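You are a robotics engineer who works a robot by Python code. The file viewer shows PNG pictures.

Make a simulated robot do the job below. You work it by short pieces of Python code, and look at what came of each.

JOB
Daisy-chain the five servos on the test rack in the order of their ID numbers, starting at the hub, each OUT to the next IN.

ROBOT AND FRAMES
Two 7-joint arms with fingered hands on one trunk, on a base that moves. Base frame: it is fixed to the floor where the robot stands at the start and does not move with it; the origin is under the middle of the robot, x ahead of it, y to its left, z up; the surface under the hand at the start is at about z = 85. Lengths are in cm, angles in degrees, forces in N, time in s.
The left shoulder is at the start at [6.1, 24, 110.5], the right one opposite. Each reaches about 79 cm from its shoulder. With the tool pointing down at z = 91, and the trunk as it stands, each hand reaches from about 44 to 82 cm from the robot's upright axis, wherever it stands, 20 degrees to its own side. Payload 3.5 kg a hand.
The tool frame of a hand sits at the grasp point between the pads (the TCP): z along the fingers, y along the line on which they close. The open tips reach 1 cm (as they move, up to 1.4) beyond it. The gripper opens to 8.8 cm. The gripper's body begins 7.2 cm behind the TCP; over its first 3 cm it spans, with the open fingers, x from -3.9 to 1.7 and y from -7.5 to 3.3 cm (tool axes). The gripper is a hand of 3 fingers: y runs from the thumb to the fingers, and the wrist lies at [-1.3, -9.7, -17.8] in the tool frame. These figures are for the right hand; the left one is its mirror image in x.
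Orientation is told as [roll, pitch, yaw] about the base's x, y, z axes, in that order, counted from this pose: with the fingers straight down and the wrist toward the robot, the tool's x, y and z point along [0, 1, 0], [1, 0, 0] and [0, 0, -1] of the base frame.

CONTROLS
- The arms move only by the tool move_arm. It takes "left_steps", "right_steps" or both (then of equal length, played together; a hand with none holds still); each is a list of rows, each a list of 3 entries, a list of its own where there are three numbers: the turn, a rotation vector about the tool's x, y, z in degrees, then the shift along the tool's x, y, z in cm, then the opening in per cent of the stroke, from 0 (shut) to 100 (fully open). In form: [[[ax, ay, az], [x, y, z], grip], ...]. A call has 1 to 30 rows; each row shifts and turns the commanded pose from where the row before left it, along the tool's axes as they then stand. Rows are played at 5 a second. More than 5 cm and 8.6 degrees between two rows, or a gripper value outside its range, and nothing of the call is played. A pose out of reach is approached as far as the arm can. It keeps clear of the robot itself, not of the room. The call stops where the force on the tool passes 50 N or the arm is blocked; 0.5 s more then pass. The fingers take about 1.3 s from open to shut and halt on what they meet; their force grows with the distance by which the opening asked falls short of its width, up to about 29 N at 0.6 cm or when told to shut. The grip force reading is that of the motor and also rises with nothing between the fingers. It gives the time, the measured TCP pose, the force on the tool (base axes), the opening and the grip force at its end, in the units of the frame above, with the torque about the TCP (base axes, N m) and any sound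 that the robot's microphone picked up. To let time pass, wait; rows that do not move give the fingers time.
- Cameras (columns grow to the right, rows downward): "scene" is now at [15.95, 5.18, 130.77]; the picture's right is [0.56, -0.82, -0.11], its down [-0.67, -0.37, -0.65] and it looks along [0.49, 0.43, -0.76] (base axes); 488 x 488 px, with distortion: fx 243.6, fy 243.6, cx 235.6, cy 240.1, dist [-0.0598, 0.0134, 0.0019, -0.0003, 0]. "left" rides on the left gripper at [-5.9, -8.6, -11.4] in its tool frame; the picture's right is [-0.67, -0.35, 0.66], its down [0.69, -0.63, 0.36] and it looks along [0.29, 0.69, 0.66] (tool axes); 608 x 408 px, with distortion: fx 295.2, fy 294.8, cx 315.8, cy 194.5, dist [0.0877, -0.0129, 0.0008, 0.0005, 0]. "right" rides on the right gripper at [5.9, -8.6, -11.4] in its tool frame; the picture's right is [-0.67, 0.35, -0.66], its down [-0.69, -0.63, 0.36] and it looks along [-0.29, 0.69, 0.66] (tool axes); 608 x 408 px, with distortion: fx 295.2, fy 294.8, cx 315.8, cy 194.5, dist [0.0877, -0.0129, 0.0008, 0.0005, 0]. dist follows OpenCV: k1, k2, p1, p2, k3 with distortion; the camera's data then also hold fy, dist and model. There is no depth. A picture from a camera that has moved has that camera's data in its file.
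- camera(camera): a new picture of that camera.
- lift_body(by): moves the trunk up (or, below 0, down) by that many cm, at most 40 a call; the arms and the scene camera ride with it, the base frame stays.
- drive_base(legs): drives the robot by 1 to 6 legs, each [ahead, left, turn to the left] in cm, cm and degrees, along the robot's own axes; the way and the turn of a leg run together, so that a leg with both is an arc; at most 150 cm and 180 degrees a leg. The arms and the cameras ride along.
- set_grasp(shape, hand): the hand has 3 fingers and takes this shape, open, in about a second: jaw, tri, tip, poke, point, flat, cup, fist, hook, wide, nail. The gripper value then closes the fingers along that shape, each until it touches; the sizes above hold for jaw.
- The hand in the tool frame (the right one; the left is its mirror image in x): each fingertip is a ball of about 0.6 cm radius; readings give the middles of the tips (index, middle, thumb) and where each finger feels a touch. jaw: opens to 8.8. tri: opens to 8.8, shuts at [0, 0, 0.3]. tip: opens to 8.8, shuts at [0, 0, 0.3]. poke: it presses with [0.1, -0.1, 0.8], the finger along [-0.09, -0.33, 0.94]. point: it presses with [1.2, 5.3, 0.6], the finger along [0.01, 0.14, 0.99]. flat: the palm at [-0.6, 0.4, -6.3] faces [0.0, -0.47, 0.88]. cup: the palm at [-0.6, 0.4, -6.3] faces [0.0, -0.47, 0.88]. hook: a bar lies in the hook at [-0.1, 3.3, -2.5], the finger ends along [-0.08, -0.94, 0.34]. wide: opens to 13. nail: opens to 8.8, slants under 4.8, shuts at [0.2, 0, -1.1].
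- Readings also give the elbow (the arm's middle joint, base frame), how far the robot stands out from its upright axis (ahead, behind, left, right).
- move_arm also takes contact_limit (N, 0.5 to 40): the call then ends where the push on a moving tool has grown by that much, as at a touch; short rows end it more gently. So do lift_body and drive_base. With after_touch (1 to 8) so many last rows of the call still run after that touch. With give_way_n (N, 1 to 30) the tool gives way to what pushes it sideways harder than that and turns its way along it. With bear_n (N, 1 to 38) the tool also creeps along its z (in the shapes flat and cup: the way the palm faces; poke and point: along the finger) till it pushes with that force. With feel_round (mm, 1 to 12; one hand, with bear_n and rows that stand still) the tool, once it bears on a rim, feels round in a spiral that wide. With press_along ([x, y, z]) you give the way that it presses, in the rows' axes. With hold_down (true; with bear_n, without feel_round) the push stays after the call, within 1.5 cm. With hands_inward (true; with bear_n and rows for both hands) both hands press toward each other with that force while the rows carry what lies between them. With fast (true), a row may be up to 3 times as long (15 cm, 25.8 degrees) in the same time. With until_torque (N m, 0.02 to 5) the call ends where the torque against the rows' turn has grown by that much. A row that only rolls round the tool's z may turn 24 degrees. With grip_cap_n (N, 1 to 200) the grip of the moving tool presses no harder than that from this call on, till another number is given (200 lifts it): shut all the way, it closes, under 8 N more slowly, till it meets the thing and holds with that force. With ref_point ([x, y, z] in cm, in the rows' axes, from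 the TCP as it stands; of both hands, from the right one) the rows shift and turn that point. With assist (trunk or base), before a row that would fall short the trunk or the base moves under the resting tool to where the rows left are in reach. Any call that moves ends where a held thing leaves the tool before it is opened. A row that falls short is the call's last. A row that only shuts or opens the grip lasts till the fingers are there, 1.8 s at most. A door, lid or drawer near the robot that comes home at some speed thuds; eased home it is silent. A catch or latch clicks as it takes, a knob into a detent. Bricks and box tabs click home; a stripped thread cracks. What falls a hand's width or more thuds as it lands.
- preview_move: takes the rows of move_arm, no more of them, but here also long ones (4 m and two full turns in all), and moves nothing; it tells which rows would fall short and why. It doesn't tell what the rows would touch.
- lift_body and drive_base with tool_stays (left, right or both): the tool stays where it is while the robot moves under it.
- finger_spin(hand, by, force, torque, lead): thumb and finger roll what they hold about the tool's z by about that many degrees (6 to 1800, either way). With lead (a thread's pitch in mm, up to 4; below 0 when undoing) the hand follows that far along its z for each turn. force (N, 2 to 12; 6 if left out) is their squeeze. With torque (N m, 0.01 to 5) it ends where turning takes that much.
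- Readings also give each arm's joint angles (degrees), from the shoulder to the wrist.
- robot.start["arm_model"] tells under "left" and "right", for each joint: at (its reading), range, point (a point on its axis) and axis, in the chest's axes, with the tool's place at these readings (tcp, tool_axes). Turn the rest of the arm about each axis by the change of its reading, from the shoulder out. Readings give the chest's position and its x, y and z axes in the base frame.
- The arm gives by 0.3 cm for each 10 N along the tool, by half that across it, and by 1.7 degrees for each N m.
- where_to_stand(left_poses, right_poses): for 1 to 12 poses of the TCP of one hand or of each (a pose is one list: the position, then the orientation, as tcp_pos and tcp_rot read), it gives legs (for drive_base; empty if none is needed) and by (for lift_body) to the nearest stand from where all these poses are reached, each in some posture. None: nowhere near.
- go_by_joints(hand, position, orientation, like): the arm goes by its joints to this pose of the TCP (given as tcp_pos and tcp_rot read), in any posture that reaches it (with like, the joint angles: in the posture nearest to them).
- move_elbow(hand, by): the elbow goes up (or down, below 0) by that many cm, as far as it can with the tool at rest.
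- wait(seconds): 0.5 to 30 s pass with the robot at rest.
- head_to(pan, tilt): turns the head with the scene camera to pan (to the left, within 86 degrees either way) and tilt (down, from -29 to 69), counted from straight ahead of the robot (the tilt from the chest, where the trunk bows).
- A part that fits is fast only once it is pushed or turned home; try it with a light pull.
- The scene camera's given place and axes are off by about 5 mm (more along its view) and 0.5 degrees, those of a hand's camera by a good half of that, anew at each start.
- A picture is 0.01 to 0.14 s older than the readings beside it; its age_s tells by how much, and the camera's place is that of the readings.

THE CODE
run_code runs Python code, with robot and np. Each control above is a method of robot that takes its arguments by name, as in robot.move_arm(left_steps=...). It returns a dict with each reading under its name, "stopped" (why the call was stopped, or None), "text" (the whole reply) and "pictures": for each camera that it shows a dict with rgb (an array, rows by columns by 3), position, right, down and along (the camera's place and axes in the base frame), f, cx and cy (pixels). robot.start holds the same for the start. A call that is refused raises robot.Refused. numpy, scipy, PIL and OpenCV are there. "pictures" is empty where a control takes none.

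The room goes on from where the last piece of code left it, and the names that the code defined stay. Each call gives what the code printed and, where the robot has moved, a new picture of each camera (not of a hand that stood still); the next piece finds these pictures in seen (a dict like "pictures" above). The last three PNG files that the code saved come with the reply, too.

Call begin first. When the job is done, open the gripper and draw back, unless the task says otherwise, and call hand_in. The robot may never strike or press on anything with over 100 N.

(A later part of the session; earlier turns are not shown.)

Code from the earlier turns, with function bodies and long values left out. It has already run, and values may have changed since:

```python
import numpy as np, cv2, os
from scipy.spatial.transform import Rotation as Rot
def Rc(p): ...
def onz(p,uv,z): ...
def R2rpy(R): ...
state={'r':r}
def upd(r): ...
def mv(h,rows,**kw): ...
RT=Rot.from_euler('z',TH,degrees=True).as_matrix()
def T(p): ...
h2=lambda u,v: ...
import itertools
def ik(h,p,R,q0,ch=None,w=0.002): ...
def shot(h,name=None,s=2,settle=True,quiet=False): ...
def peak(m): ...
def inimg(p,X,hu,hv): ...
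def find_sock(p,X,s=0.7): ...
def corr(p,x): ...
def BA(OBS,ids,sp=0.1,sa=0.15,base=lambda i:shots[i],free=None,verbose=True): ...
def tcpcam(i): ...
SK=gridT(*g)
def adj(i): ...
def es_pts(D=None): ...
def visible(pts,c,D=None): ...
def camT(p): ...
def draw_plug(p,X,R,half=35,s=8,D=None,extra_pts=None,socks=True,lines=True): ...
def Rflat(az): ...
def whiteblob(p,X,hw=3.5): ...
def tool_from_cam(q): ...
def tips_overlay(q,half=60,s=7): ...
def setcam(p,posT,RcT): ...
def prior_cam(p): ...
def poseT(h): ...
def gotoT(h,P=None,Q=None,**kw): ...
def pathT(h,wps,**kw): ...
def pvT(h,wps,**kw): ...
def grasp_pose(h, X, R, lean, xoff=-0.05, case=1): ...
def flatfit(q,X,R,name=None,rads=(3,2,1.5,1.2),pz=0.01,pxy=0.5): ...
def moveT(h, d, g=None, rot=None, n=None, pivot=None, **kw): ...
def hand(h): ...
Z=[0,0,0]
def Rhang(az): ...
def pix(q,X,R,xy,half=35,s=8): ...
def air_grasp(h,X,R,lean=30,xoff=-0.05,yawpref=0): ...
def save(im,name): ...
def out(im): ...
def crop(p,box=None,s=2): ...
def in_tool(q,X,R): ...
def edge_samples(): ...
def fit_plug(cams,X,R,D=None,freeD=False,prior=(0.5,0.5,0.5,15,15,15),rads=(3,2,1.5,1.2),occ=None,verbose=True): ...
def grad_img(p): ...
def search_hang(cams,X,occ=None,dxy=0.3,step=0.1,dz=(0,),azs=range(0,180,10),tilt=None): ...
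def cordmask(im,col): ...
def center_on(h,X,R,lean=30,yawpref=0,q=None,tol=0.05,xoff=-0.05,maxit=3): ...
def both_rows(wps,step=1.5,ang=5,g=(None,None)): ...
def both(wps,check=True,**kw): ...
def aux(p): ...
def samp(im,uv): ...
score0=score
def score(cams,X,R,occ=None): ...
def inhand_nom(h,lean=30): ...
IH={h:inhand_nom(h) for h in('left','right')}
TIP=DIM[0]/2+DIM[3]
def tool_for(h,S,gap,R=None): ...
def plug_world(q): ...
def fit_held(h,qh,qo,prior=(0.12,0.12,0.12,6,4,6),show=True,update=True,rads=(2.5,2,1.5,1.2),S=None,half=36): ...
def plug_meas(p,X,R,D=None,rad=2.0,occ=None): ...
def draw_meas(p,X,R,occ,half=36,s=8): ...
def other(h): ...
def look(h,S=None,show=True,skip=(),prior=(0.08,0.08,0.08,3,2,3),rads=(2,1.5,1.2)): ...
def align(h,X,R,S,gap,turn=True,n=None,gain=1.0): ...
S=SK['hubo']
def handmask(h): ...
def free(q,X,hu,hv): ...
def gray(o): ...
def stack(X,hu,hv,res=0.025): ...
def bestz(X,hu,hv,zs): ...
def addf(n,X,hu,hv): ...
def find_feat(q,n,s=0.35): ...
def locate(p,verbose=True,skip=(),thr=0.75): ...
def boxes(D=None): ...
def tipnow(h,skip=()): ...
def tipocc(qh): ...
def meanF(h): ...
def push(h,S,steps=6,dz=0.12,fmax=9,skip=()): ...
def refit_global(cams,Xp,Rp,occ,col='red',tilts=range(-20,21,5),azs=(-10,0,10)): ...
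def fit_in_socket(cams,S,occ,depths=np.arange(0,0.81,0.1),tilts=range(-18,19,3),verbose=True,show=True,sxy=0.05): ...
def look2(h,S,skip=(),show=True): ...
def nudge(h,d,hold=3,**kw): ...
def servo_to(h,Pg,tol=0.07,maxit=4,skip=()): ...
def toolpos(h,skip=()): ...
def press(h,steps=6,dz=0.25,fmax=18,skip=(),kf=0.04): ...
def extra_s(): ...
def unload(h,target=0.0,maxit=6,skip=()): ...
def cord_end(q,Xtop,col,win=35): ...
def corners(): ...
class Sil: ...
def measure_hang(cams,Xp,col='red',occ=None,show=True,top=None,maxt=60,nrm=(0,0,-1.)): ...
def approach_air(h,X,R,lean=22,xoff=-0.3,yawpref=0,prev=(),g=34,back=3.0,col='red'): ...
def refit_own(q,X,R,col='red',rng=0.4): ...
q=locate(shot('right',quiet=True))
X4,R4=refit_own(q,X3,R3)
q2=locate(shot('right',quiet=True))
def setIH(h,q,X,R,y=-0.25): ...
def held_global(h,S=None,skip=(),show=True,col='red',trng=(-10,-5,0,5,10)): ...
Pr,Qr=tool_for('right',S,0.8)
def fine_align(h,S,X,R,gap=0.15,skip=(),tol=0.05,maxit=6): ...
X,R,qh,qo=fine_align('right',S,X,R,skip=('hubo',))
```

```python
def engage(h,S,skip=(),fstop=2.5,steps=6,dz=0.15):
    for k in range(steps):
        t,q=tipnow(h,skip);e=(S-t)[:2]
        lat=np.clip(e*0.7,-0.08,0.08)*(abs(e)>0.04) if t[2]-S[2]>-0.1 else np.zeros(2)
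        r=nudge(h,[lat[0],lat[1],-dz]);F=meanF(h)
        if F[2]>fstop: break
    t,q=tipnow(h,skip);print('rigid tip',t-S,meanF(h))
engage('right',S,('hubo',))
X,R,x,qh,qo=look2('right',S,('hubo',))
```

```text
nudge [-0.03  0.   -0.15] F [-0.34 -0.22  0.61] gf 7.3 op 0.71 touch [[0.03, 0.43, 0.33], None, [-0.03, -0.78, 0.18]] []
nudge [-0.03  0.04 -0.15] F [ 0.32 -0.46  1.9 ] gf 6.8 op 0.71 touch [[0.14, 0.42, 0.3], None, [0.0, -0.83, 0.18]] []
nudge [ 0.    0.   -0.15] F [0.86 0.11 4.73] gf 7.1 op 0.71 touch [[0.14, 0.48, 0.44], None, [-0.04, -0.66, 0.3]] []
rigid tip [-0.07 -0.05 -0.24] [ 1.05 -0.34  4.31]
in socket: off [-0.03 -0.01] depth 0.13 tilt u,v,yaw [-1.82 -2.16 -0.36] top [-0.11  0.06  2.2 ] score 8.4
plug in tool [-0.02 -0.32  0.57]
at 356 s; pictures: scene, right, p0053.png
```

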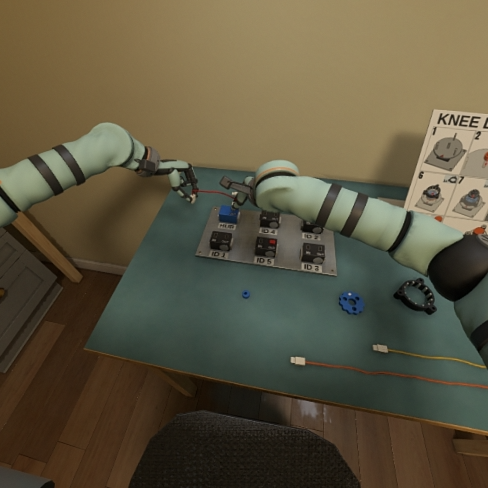

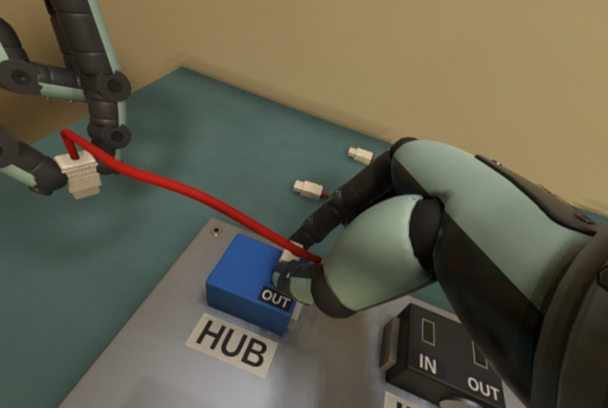

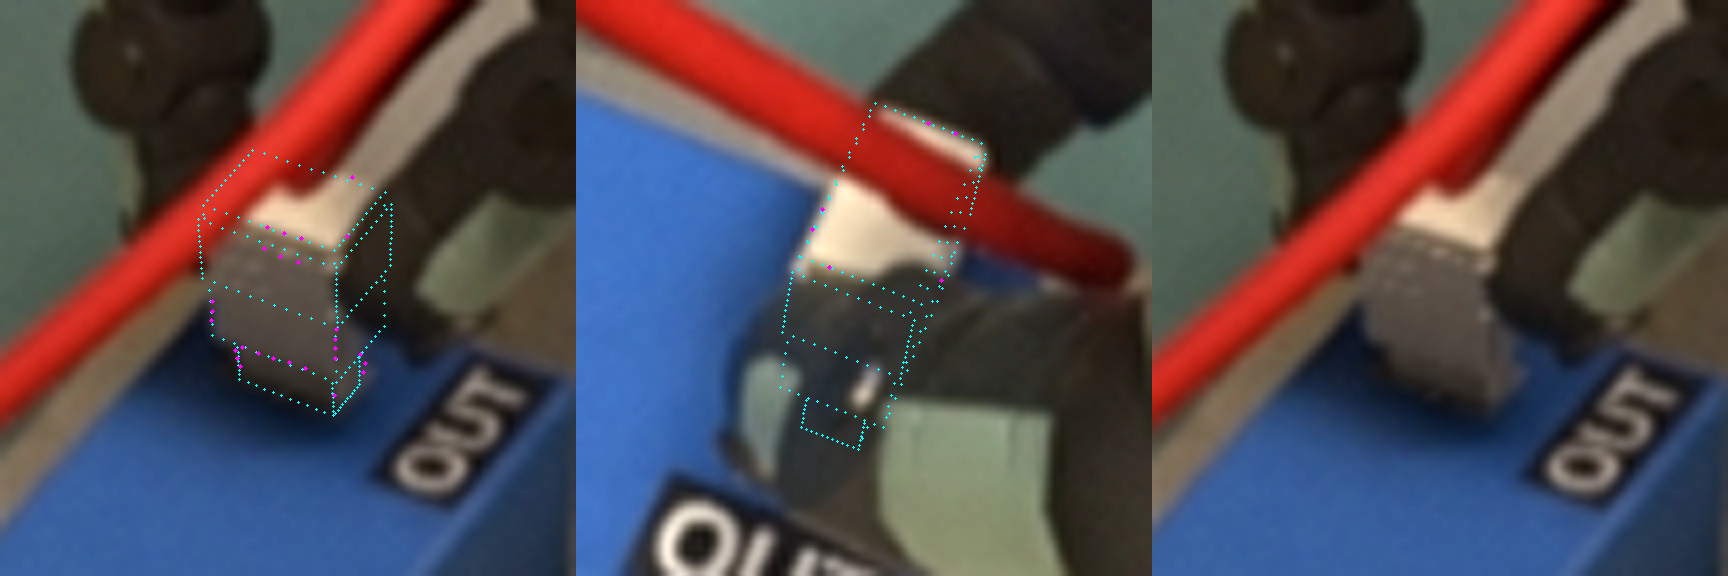

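```python
def press(h,steps=6,dz=0.22,fmax=16,skip=(),kf=0.05):
    P0,q=toolpos(h,skip);F=meanF(h);snapped=False
    for k in range(steps):
        lat=np.clip(F[:2]*kf,-0.1,0.1)*(abs(F[:2])>0.45)
        r=nudge(h,[lat[0],lat[1],-dz]);F1=meanF(h);s1='snap' in r['text'];P,q=toolpos(h,skip);F=(F1+meanF(h))/2
        snapped|=s1 or 'snap' in state['r']['text']
        print('   moved',P-P0,'F',F,extra_s())
        if F[2]>fmax or r['stopped'] or (snapped and F[2]>9) or abs(F[:2]).max()>3.5: break
    return snapped
r=mv('right',[[Z,Z,0]]*4,grip_cap_n=17);hand('right')
print('snapped',press('right',steps=6,skip=('hubo',)))
X,R,x,qh,qo=look2('right',S,('hubo',));hand('right')
```

```text
right T [69.64 45.48 90.64] rpy [31.6 -0.9 -3.8] F [ 0.9 -1.   4.2] M [ 0.03 -0.01  0.01] op 0.46 gf 16.6 tips [[0.12, 0.58, 0.38], [0.03, -1.15, 0.24]] stop None ['left_mean force: [-0.13, -0.09, -0.41]', 'left_touch: [[-0.11, 0.38, 0.26], -, [0.04, -0.79, 0.27]]', 'right_mean force: [1.12, 0.37, 4.31]', 'right_touch: [[0.11, 0.34, 0.44], -, [0.0, -0.79, 0.22]]']
nudge [ 0.06 -0.   -0.22] F [ 0.95 -0.62  6.5 ] gf 16.8 op 0.46 touch [[0.05, 0.42, 0.32], None, [0.1, -0.74, 0.17]] []
   moved [ 0.05  0.09 -0.06] F [ 0.88 -0.5   6.17] []
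nudge [ 0.04 -0.03 -0.22] F [0.89 0.02 6.97] gf 17.0 op 0.46 touch [[0.13, 0.41, 0.28], None, [0.14, -0.79, 0.18]] []
   moved [ 0.07  0.1  -0.2 ] F [ 0.68 -0.13  6.9 ] []
nudge [ 0.03 -0.   -0.22] F [ 0.61 -0.12  9.52] gf 16.4 op 0.46 touch [[0.13, 0.47, 0.37], None, [0.17, -0.81, 0.24]] []
   moved [ 0.09  0.03 -0.32] F [ 0.51 -0.43  9.43] []
nudge [ 0.03 -0.   -0.22] F [ 0.02 -0.87  8.1 ] gf 17.3 op 0.46 touch [[0.1, 0.45, 0.37], None, [0.06, -0.77, 0.16]] ['heard: snap']
   moved [ 0.12 -0.03 -0.67] F [ 0.27 -0.95  8.26] []
nudge [ 0.   -0.05 -0.22] F [ 0.25 -1.03 10.81] gf 17.0 op 0.46 touch [[0.07, 0.42, 0.31], None, [0.23, -0.85, 0.19]] []
   moved [ 0.11 -0.05 -0.73] F [ 0.27 -1.02 10.76] []
snapped True
in socket: off [0.   0.05] depth 0.59 tilt u,v,yaw [ 0.65 -0.65 -1.08] top [-0.02  0.03  1.74] score 8.9
plug in tool [ 0.18 -0.38  0.36]
right T [69.7  45.33 89.83] rpy [31.6 -0.9 -3.9] F [ 0.47 -0.18 10.5 ] M [ 0.01  0.03 -0.01] op 0.46 gf 17.3 tips [[0.12, 0.58, 0.38], [0.21, -1.18, 0.2]] stop None ['left_mean force: [0.05, -0.06, -0.04]', 'left_touch: [[-0.15, 0.39, 0.3], -, [-0.14, -0.72, 0.2]]', 'right_mean force: [0.48, -1.12, 11.16]', 'right_touch: [[0.07, 0.41, 0.32], -, [0.23, -0.81, 0.17]]']
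at 366 s; pictures: scene, right, p0054.png
```

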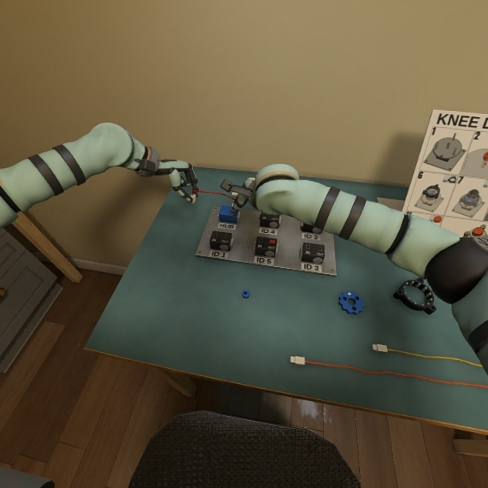

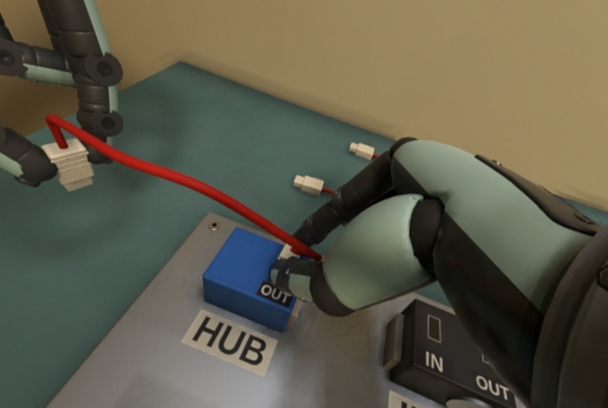

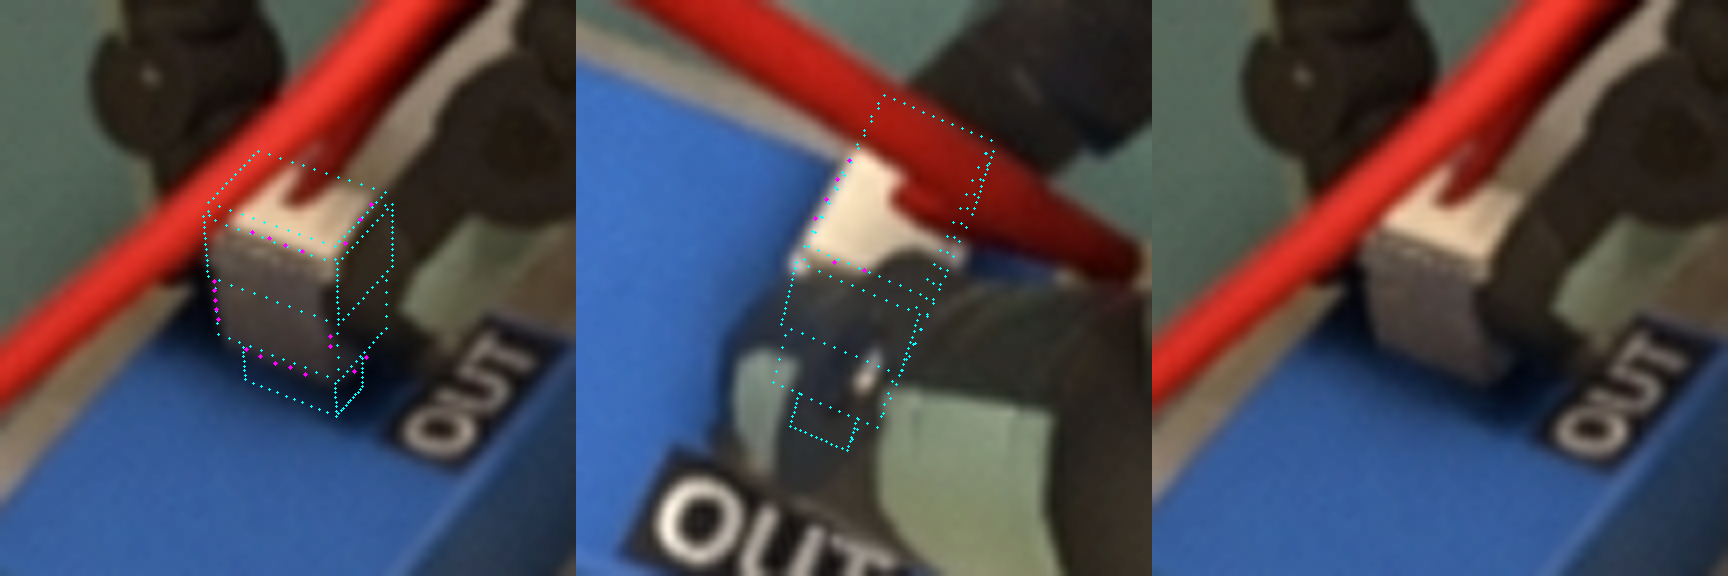

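```python
def release(h,away,g=28):
    F=meanF(h);nudge(h,[np.clip(F[0]*0.03,-.1,.1),np.clip(F[1]*0.03,-.1,.1),max(0,(F[2]-3.5)*0.06)])
    r=mv(h,[[Z,Z,g]]*4);print(extra_s())
    r=moveT(h,[0,0,0.5],n=2);r=moveT(h,away,n=5);hand(h)
release('right',[0,-3.5,1.5])
r=pathT('right',[((71,39.5,93),(0,-28,0))],step=1.5,ang=5)
a=shot('left',quiet=True);b=shot('right',settle=False);qo=locate(a,skip=('hubo',));qh=locate(b,skip=('hubo',))
X,R,x=fit_in_socket([qh,qo],S,tipocc(qh),tilts=range(-6,7,3))
```

```text
nudge [ 0.   -0.04  0.46] F [0.17 0.27 5.08] gf 17.1 op 0.45 touch [[0.07, 0.34, 0.25], None, [0.18, -0.87, 0.16]] []
[]
right T [69.75 41.84 91.79] rpy [31.6 -0.9 -3.8] F [-0.04  0.45  0.4 ] M [ 0.01 -0.   -0.02] op 2.54 gf 0.1 tips [[-0.04, 1.83, 0.26], [-0.07, -1.89, 0.22]] stop None ['left_touch: [[-0.15, 0.45, 0.25], -, [-0.03, -0.83, 0.22]]']
right pos [51.64, 62.73, 93.01] rot [-0.4, -27.9, 21.9] F [0.4, -0.5, -0.3] M [0.01, -0.02, 0.02] op 2.54 gf 0.2 stop None ['left_touch: [[-0.11, 0.44, 0.31], -, [-0.07, -0.79, 0.2]]', "right joints allow a turn about the tool's z of: [70.0, -70.0]"]
shot 174 right cam T [57.91 45.41 98.97]
located 173 7 rms 0.04 d [ 0.04 -0.07 -0.04] [0.08 0.04 0.07]
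located 174 4 rms 0.04 d [0.09 0.04 0.12] [-0.02  0.02  0.07]
in socket: off [ 0.04 -0.04] depth 0.72 tilt u,v,yaw [-2.44 -0.45 -3.07] top [0.03 0.03 1.61] score 10.7
at 375 s; pictures: scene, right, p0055.png
```

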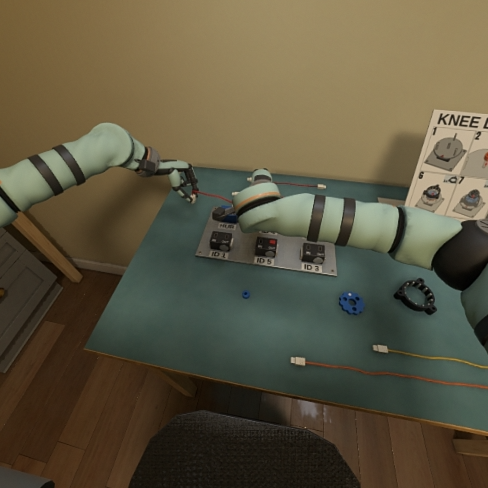

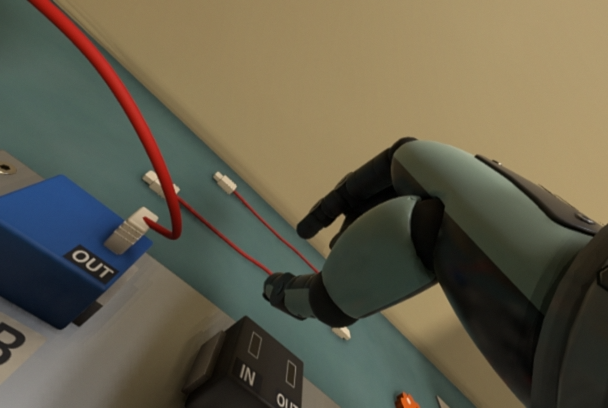

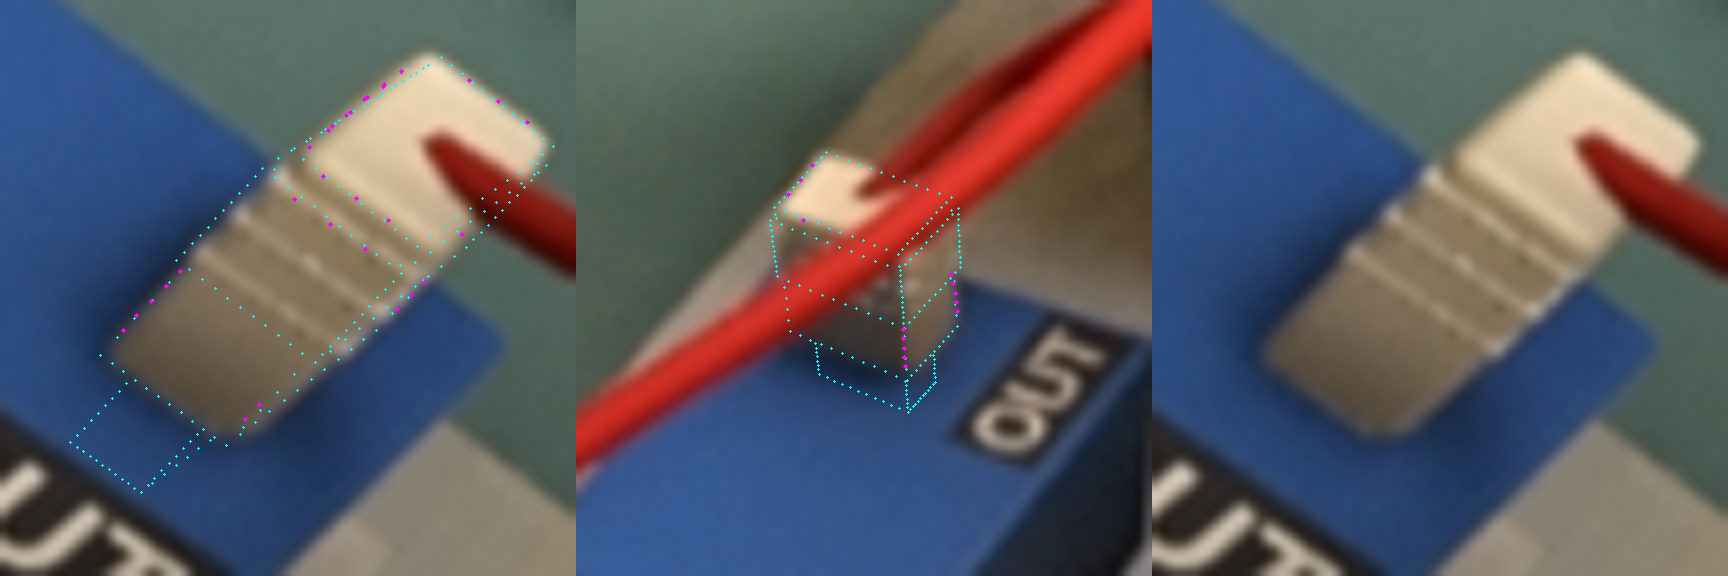

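```python
PLUGGED={'hubo'}
S=SK['s1i']
x,Ri=IH['left'];print(x,Ri)
r=pathT('right',[((64,36,96),(15,-10,10)),(S+[-0.5,-9,3.8],(25,0,25))],step=2,ang=6)
Pl,Ql=tool_for('left',S,0.9);print(Pl,R2rpy(Ql))
w=[((64,53,94),(-28,0,-12)),(Pl+[0,0,0.5],Ql),(Pl,Ql)];print(pvT('left',w))
r=pathT('left',w,step=1.2,ang=4)
X,R,qh,qo=held_global('left',S,('hubo','s1i'))
```

```text
[ 0.15 -0.29  0.4 ] [[ 0.49 -0.1  -0.86]
 [ 0.    0.99 -0.11]
 [ 0.87  0.06  0.49]]
right pos [41.31, 58.83, 92.59] rot [25.3, -0.1, 46.3] F [0.0, -0.3, 0.0] M [0.0, 0.03, -0.02] op 2.53 gf 0.0 stop None ['left_touch: [[-0.09, 0.44, 0.28], -, [-0.02, -0.89, 0.22]]', "right joints allow a turn about the tool's z of: [110.0, -130.0]"]
[60.8  48.56 91.54] [-29.6    0.02   5.62]
['every row is in reach']
left pos [38.78, 67.42, 91.51] rot [-29.9, 0.0, 26.6] F [-0.9, 0.3, -0.4] M [-0.01, 0.01, 0.0] op 0.79 gf 7.1 stop None ['left_touch: [[-0.08, 0.39, 0.26], -, [0.01, -0.86, 0.28]]', "left joints allow a turn about the tool's z of: [30.0, -60.0]"]
seen 10 9
plug [60.5  48.49 91.23] nose [-0.03  0.02 -1.  ] wide [ 1.    0.08 -0.03] n [44, 12] medres 0.16 sd [0.02 0.02 0.02 0.56 0.53 1.17] 
in hand [ 0.1  -0.32  0.36] lean 31.0 nose y -1.6
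tip - socket [-0.06  0.05  1.01] turn needed [-1.05 -1.65 -5.28]
at 381 s; pictures: scene, right, left, p0056.png
```

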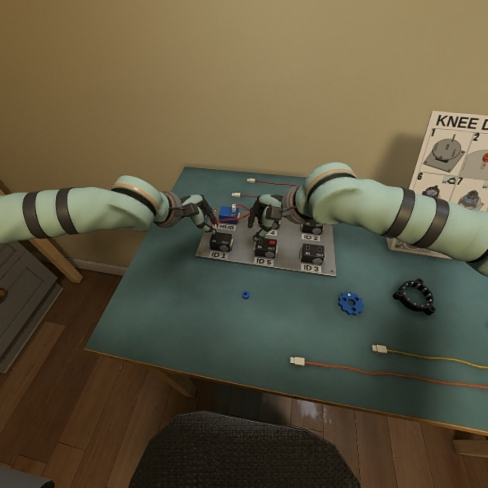

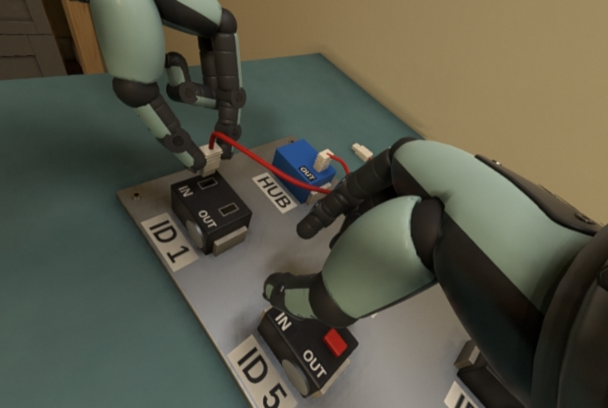

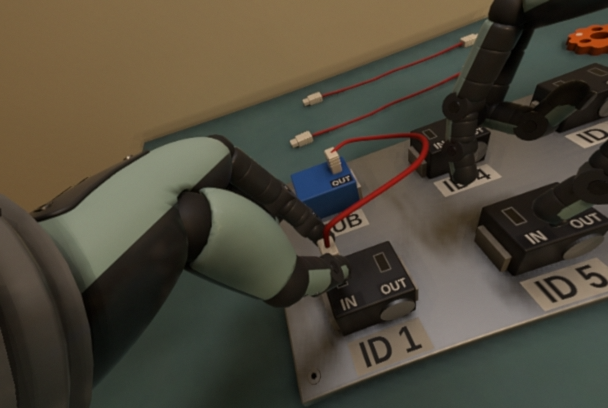

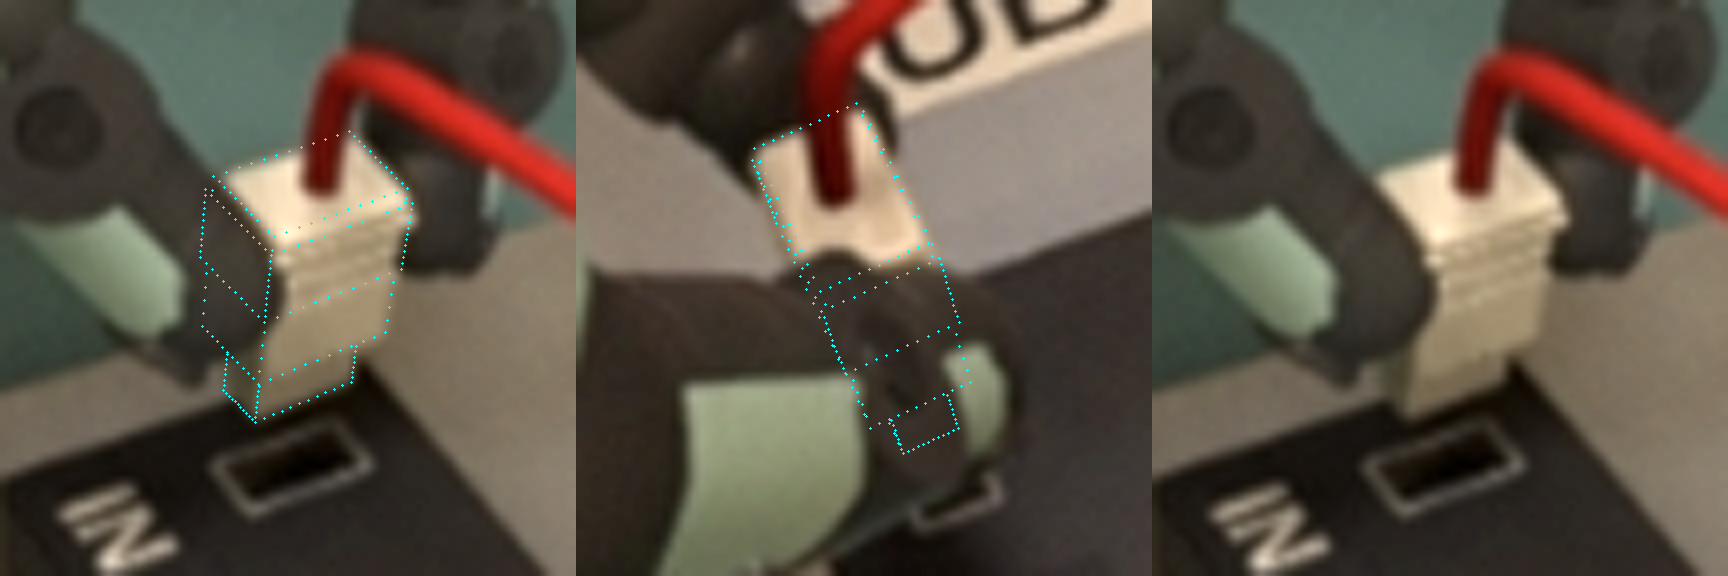

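```python
sk=('hubo','s1i')
X,R,qh,qo=fine_align('left',S,X,R,skip=sk)
t=X+R[:,0]*TIP-S
if np.linalg.norm(t[:2])<0.12:
    engage('left',S,sk)
    X,R,x,qh,qo=look2('left',S,sk)
```

```text
sockets seen 9 12
plug [60.55 48.55 90.54] nose [-0.  0. -1.] wide [ 1.    0.02 -0.  ] n [47, 12] medres 0.16 sd [0.01 0.01 0.02 0.55 0.49 1.16] 
in hand [ 0.1  -0.31  0.36] lean 30.8 nose y -1.2
tip - socket [0.02 0.09 0.31] turn needed [-0.17 -0.26 -2.15]
tip [-0.08  0.03  0.09]
tip [0.1  0.02 0.16]
tip [-0.02 -0.02  0.23]
sockets seen 9 12
plug [60.5  48.42 90.46] nose [ 0.01 -0.02 -1.  ] wide [1.   0.03 0.  ] n [44, 12] medres 0.16 sd [0.02 0.02 0.03 0.57 0.48 1.16] 
in hand [ 0.08 -0.31  0.36] lean 29.3 nose y -0.7
tip - socket [-0.01 -0.08  0.24] turn needed [ 1.36  0.25 -2.89]
nudge [ 0.    0.05 -0.15] F [ 0.11 -0.13  0.87] gf 6.5 op 0.82 touch [[-0.16, 0.4, 0.3], None, [0.02, -0.82, 0.21]] []
nudge [-0.   -0.   -0.15] F [-0.6   0.01  2.13] gf 7.2 op 0.83 touch [[-0.09, 0.42, 0.28], None, [-0.07, -0.79, 0.28]] []
nudge [-0.   -0.   -0.15] F [-0.1  -0.03  3.85] gf 7.5 op 0.86 touch [[-0.07, 0.33, 0.36], None, [0.02, -0.76, 0.22]] []
rigid tip [ 0.03  0.   -0.09] [-0.05 -0.42  3.94]
in socket: off [0.03 0.02] depth 0.11 tilt u,v,yaw [-0.38  1.57  2.2 ] top [0.09 0.03 2.22] score 13.6
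plug in tool [ 0.09 -0.26  0.38]
at 392 s; pictures: scene, left, p0057.png, p0058.png
```

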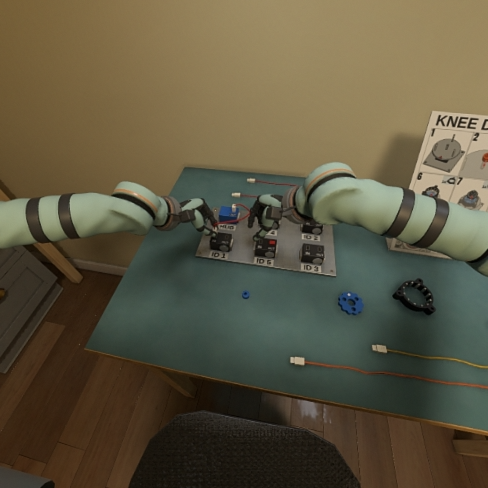

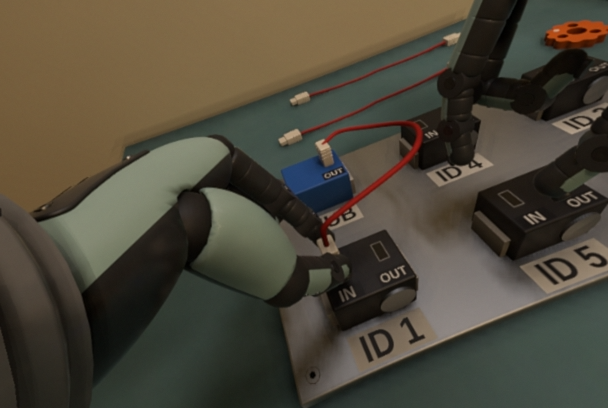

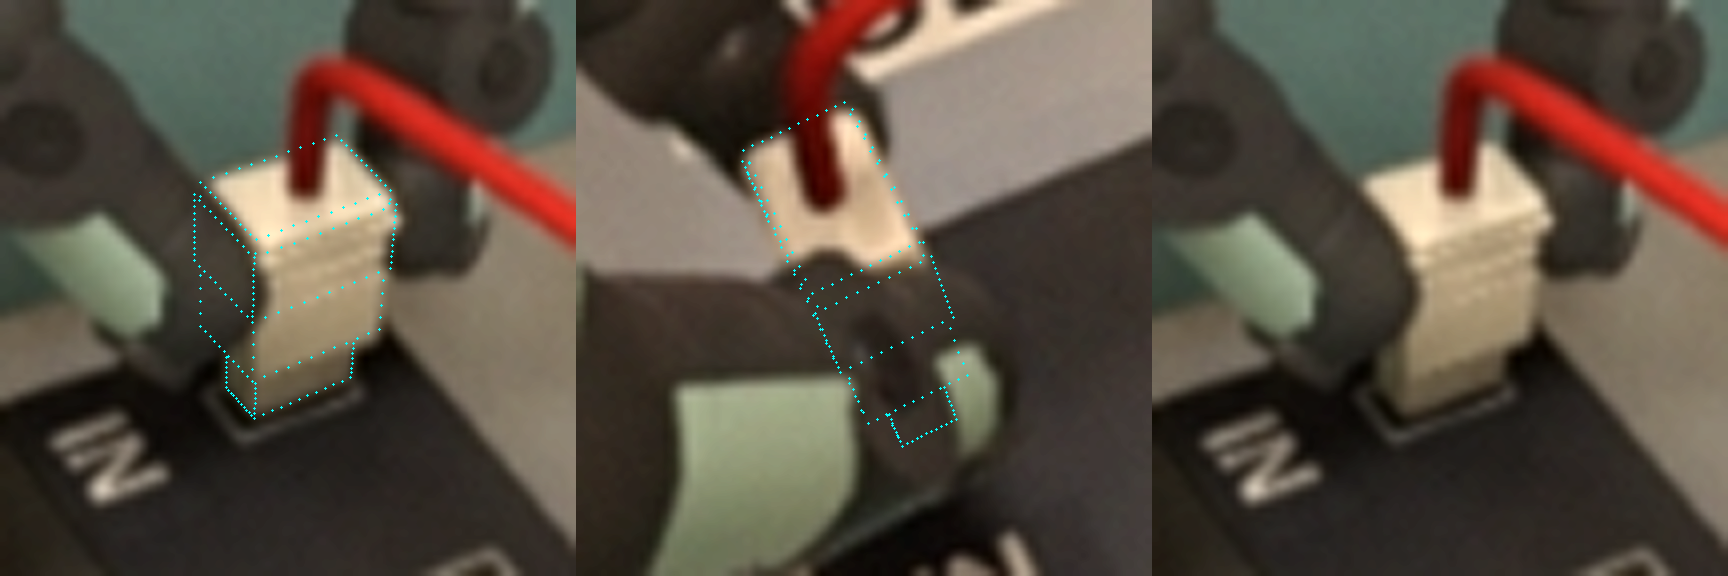

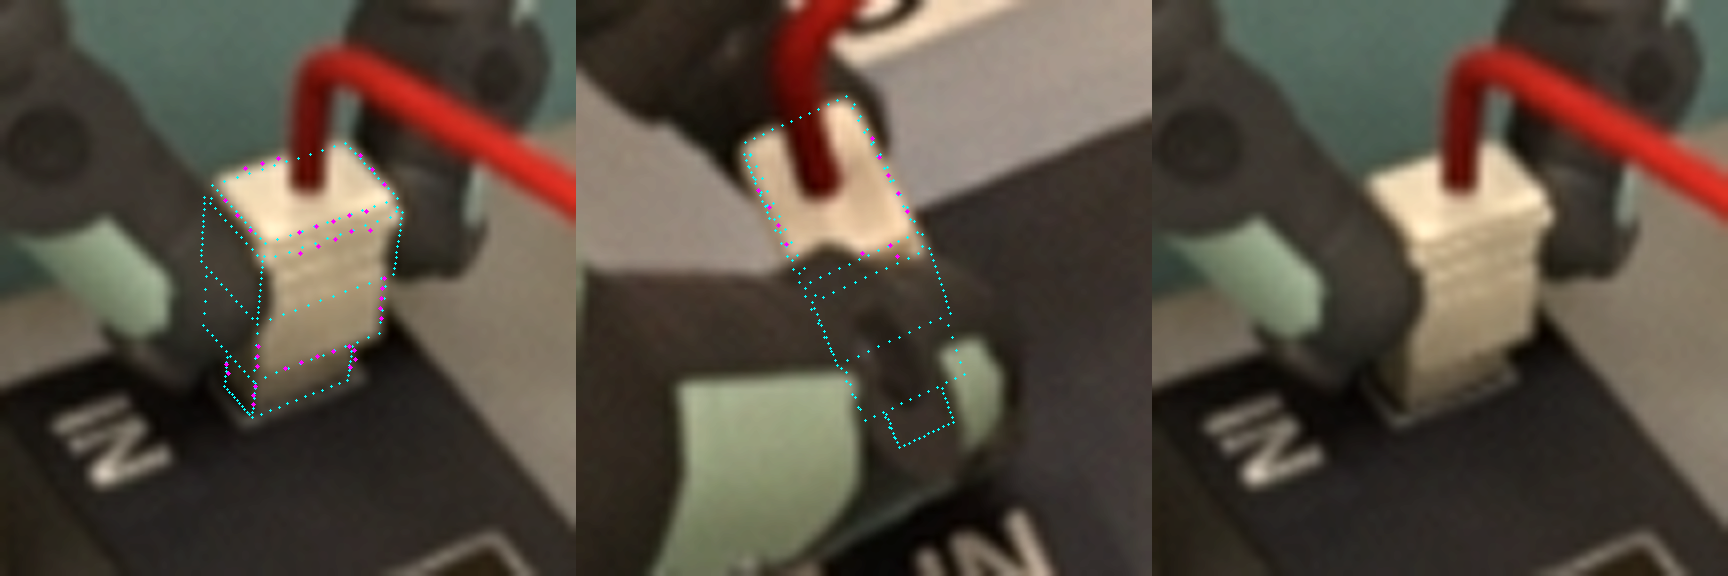

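```python
r=nudge('left',[0,0,-0.12])
r=mv('left',[[Z,Z,0]]*4,grip_cap_n=16);hand('left')
print('snapped',press('left',steps=6,skip=sk,fmax=14))
X,R,x,qh,qo=look2('left',S,sk);hand('left')
```

```text
nudge [ 0.    0.   -0.12] F [ 0.38 -0.08  5.36] gf 7.3 op 0.87 touch [[-0.09, 0.46, 0.28], None, [-0.09, -0.81, 0.25]] []
left T [60.84 48.66 90.38] rpy [-30.7  -1.1   1.9] F [ 0.62 -0.89  4.  ] M [-0.02 -0.01 -0.01] op 0.71 gf 16.2 tips [[-0.14, 0.72, 0.31], [-0.02, -1.05, 0.18]] stop None ['left_mean force: [0.47, 0.02, 4.7]', 'left_touch: [[-0.15, 0.52, 0.24], -, [0.05, -0.69, 0.24]]', 'right_mean force: [-0.04, 0.11, -0.07]']
nudge [ 0.03  0.   -0.22] F [-0.69 -0.34  7.15] gf 16.5 op 0.72 touch [[-0.14, 0.55, 0.34], None, [-0.08, -0.78, 0.27]] []
   moved [ 0.1  -0.08 -0.17] F [-0.67 -0.09  7.09] []
nudge [-0.03 -0.   -0.22] F [-0.34  0.17  9.41] gf 16.4 op 0.75 touch [[-0.12, 0.53, 0.36], None, [-0.12, -0.71, 0.26]] []
   moved [ 0.07 -0.06 -0.41] F [-0.49 -0.02  8.99] []
nudge [-0.02 -0.   -0.22] F [-0.06 -0.29  7.37] gf 16.0 op 0.75 touch [[-0.14, 0.42, 0.29], None, [-0.1, -0.67, 0.23]] ['heard: snap']
   moved [ 0.06 -0.08 -0.51] F [-0.17 -0.07  7.22] []
nudge [-0.   -0.   -0.22] F [-2.06 -1.07  9.73] gf 16.0 op 0.76 touch [[-0.12, 0.45, 0.33], None, [-0.08, -0.78, 0.21]] []
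   moved [ 0.09 -0.03 -0.63] F [-2.03 -0.84  9.81] []
snapped True
in socket: off [0.03 0.02] depth 0.68 tilt u,v,yaw [0.03 3.65 0.52] top [0.14 0.02 1.65] score 14.1
plug in tool [-0.   -0.26  0.27]
left T [60.92 48.64 89.8 ] rpy [-30.8  -1.2   1.8] F [-1.03 -1.53  9.5 ] M [-0.02 -0.   -0.04] op 0.76 gf 15.7 tips [[-0.04, 0.74, 0.25], [-0.08, -1.12, 0.24]] stop None ['left_mean force: [-1.72, -1.58, 9.25]', 'left_touch: [[-0.05, 0.39, 0.38], -, [-0.07, -0.84, 0.17]]', 'right_mean force: [-0.26, -0.15, -0.58]']
at 401 s; pictures: scene, left, p0059.png
```

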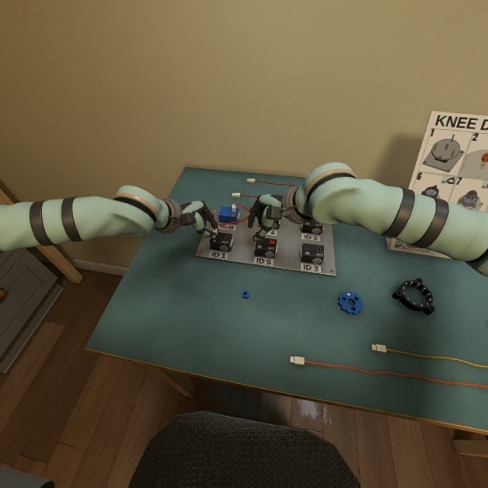

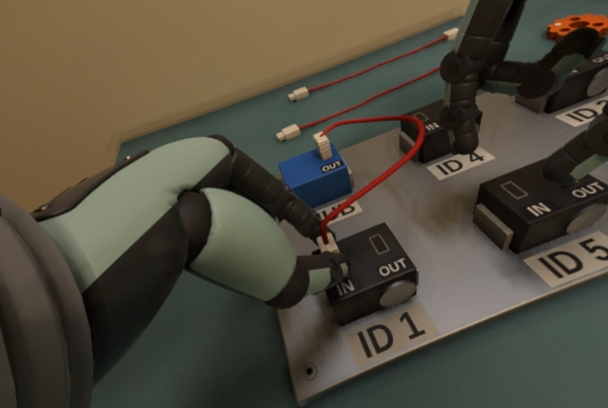

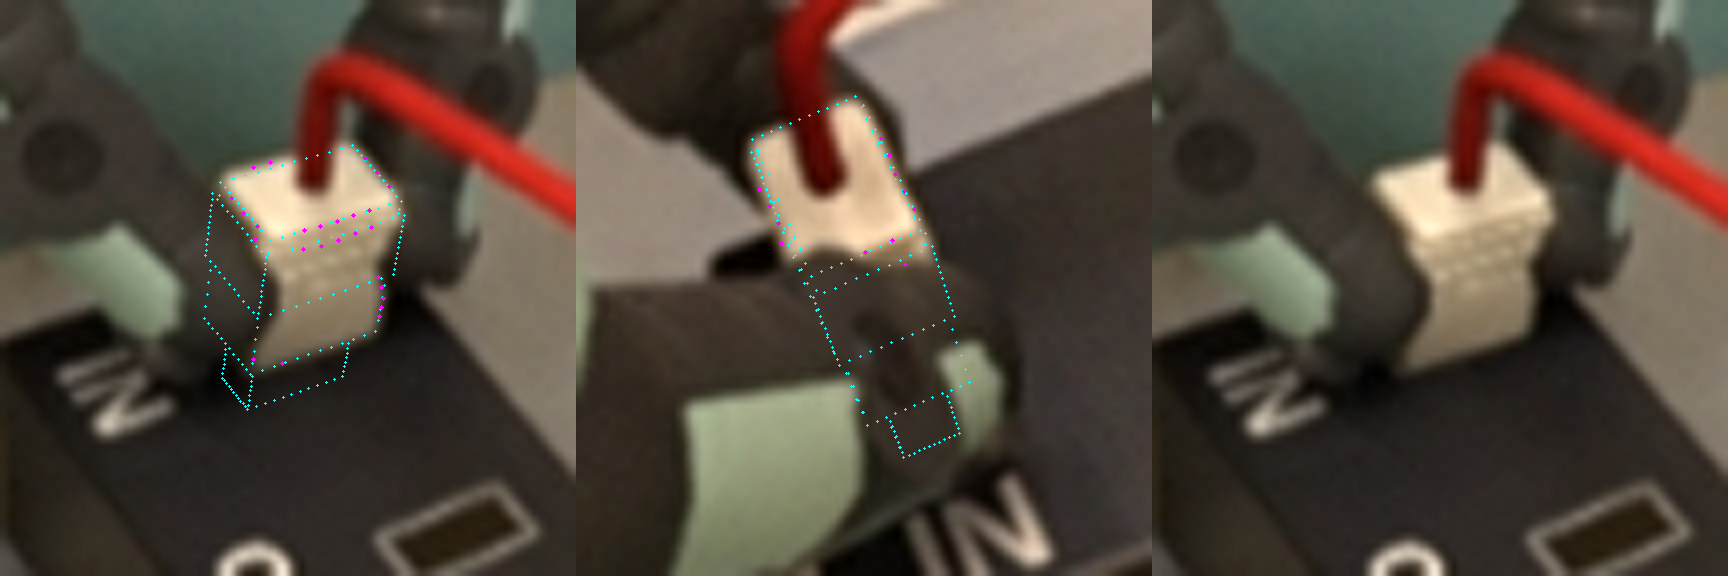

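```python
release('left',[0,3.5,1.5]);PLUGGED.add('s1i')
a=shot('left',quiet=True);b=shot('right',settle=False,quiet=True);qh=locate(a,skip=sk);qo=locate(b,skip=sk)
X,R,x=fit_in_socket([qo,qh],S,tipocc(qh),tilts=range(-6,7,3))
r=both([(((60,56,100),(-15,0,0)),((58,33,100),(20,0,15))),(((58,60,104),(0,0,0)),((52,10,102),(0,0,0)))])
r=upd(robot.head_to(pan=-15,tilt=48));print(r['head pan, tilt'])
c=shot('scene');out(crop(c))
```

```text
nudge [-0.07 -0.03  0.34] F [-0.63 -1.02  4.54] gf 16.3 op 0.76 touch [[-0.12, 0.43, 0.3], None, [0.0, -0.84, 0.12]] []
[]
left T [60.59 52.41 91.66] rpy [-30.7  -1.    1.8] F [-0.22 -0.02  0.6 ] M [-0.01  0.01  0.01] op 2.27 gf 0.1 tips [[0.0, 1.84, 0.41], [0.09, -1.89, 0.36]] stop None []
located 197 10 rms 0.04 d [ 0.03 -0.06 -0.03] [-0.01 -0.03 -0.01]
located 198 8 rms 0.04 d [0.04 0.14 0.01] [ 0.03 -0.    0.  ]
in socket: off [0.01 0.02] depth 0.68 tilt u,v,yaw [-0.58  0.54 -2.21] top [0.03 0.04 1.65] score 15.5
left [ 58.37  59.45 104.02] [-0.1  0.  -0.1] op 2.27 gf 0.0 elbow [ 30.69  83.88 120.68] None
right [ 52.    10.07 101.88] [0.3 0.2 0.2] op 2.53 gf 0.0 elbow [ 26.83 -16.02 120.66] None
[-14.9, 48.1]
shot 199 scene cam T [ 24.04  32.8  130.52]
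at 415 s; pictures: scene, right, left, p0060.png, p0061.png
```

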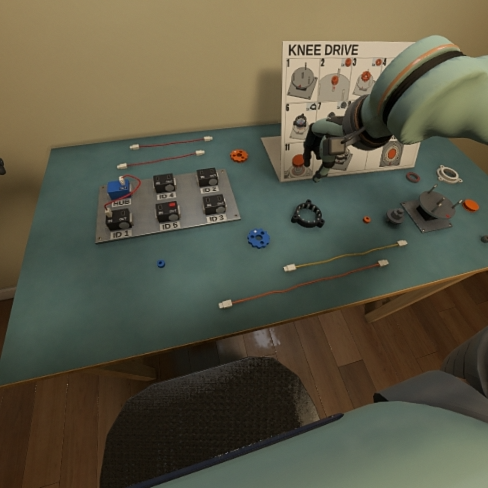

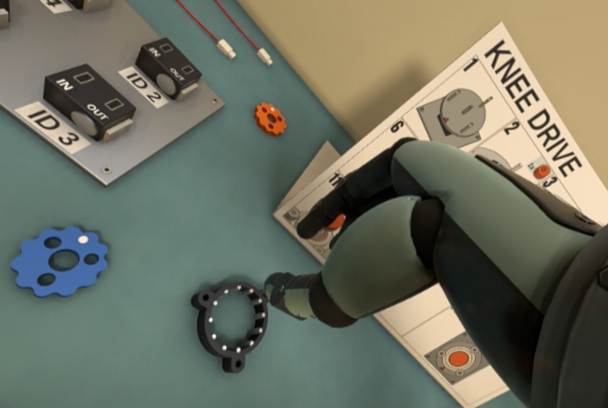

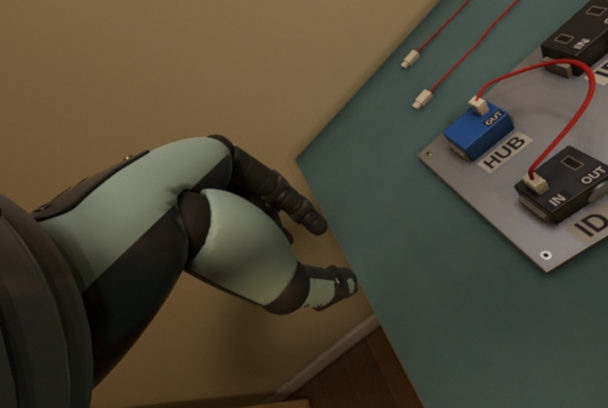

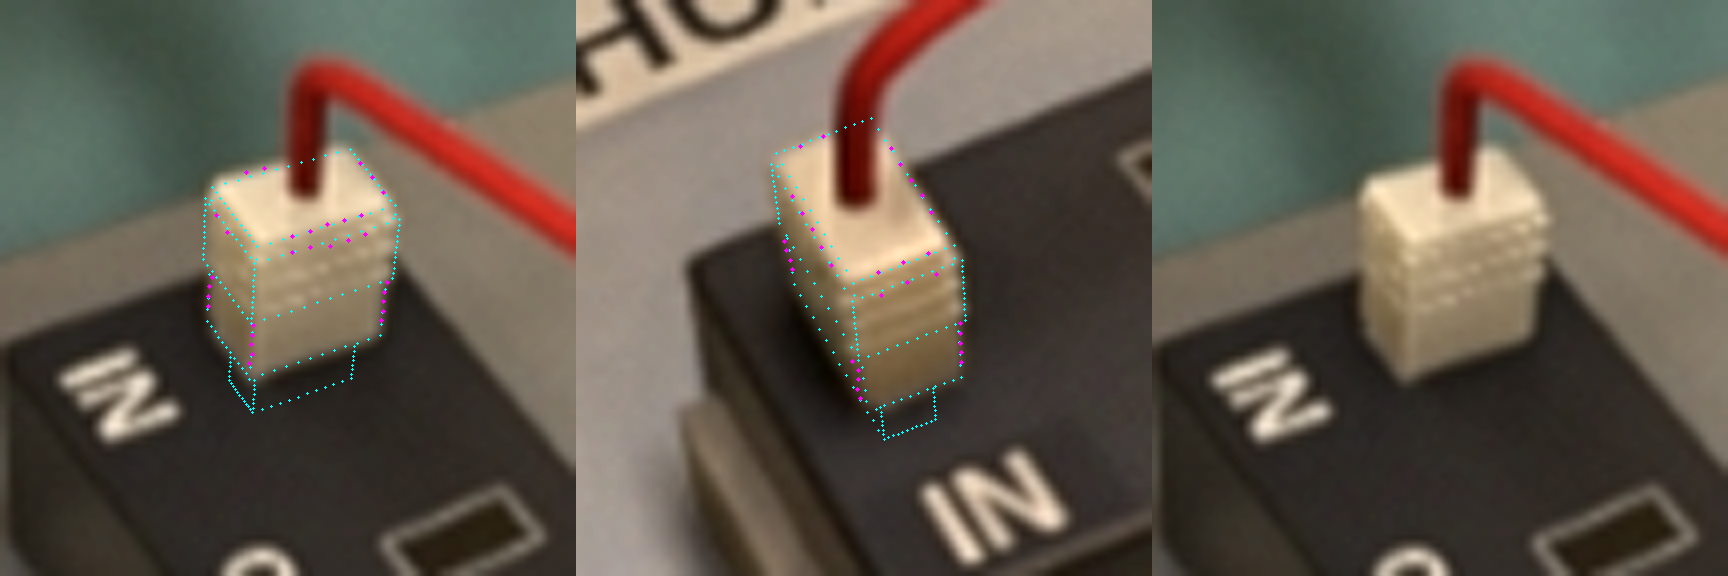

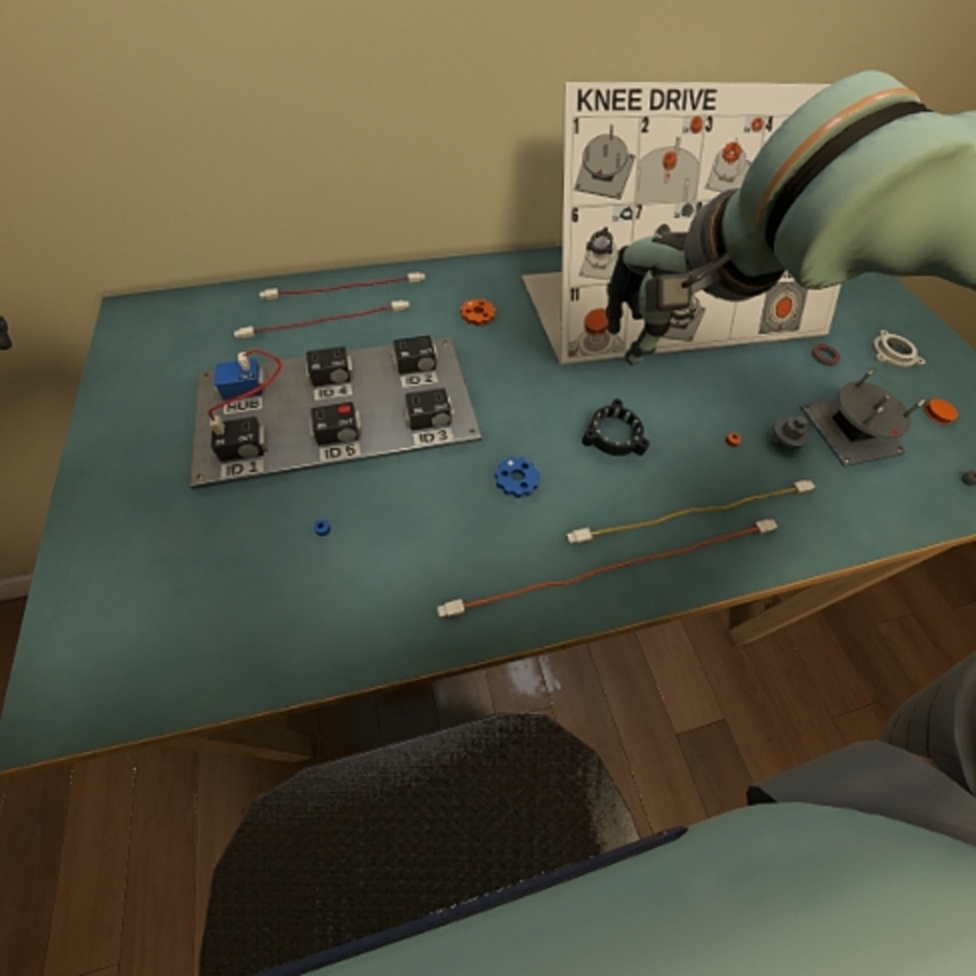

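```python
for n,uv in dict(oL=(451,608),oR=(767,526),yL=(580,535),yR=(805,486),ring=(322,527),gear=(517,476),blk=(617,428),oring=(733,438),ggear=(790,432),st1=(803,410),st2=(845,464)).items(): print(n,T(onz(c,h2(*uv),85.6)))
Xo=T(onz(c,h2(767,526),85.6));Ro=Rflat(-88);Xo=Xo-Ro[:,0]*0.3;Xo[2]=85.46
Pg,Qg=grasp_pose('right',Xo,Ro,-35,xoff=-0.1);print(Pg,R2rpy(Qg))
w=[((45,-4,100),(15,0,0)),(Pg+[0,0,4],Qg)]
print(pvT('right',w+[(Pg,Qg)]),ik('right',RT@Pg,RT@Qg,state['r']['right_joint angles']))
```

```text
oL [37.63 29.3  85.6 ]
oR [38.42 -5.95 85.6 ]
yL [42.05 14.66 85.6 ]
yR [ 41.98 -13.5   85.6 ]
ring [48.73 40.25 85.6 ]
gear [50.38 18.98 85.6 ]
blk [54.37  5.19 85.6 ]
oring [50.04 -8.47 85.6 ]
ggear [ 49.38 -16.43  85.6 ]
st1 [ 52.23 -20.44  85.6 ]
st2 [ 43.62 -20.6   85.6 ]
[38.41 -5.72 85.95] [35.  0.  2.]
['every row is in reach'] (array([ 46.93, 123.72, -95.24, 123.15,  25.85,  31.06,  76.69]), np.float64(0.0037684858442025653), array([ 14.25, -16.54, 124.36]))
at 415 s; pictures: scene
```

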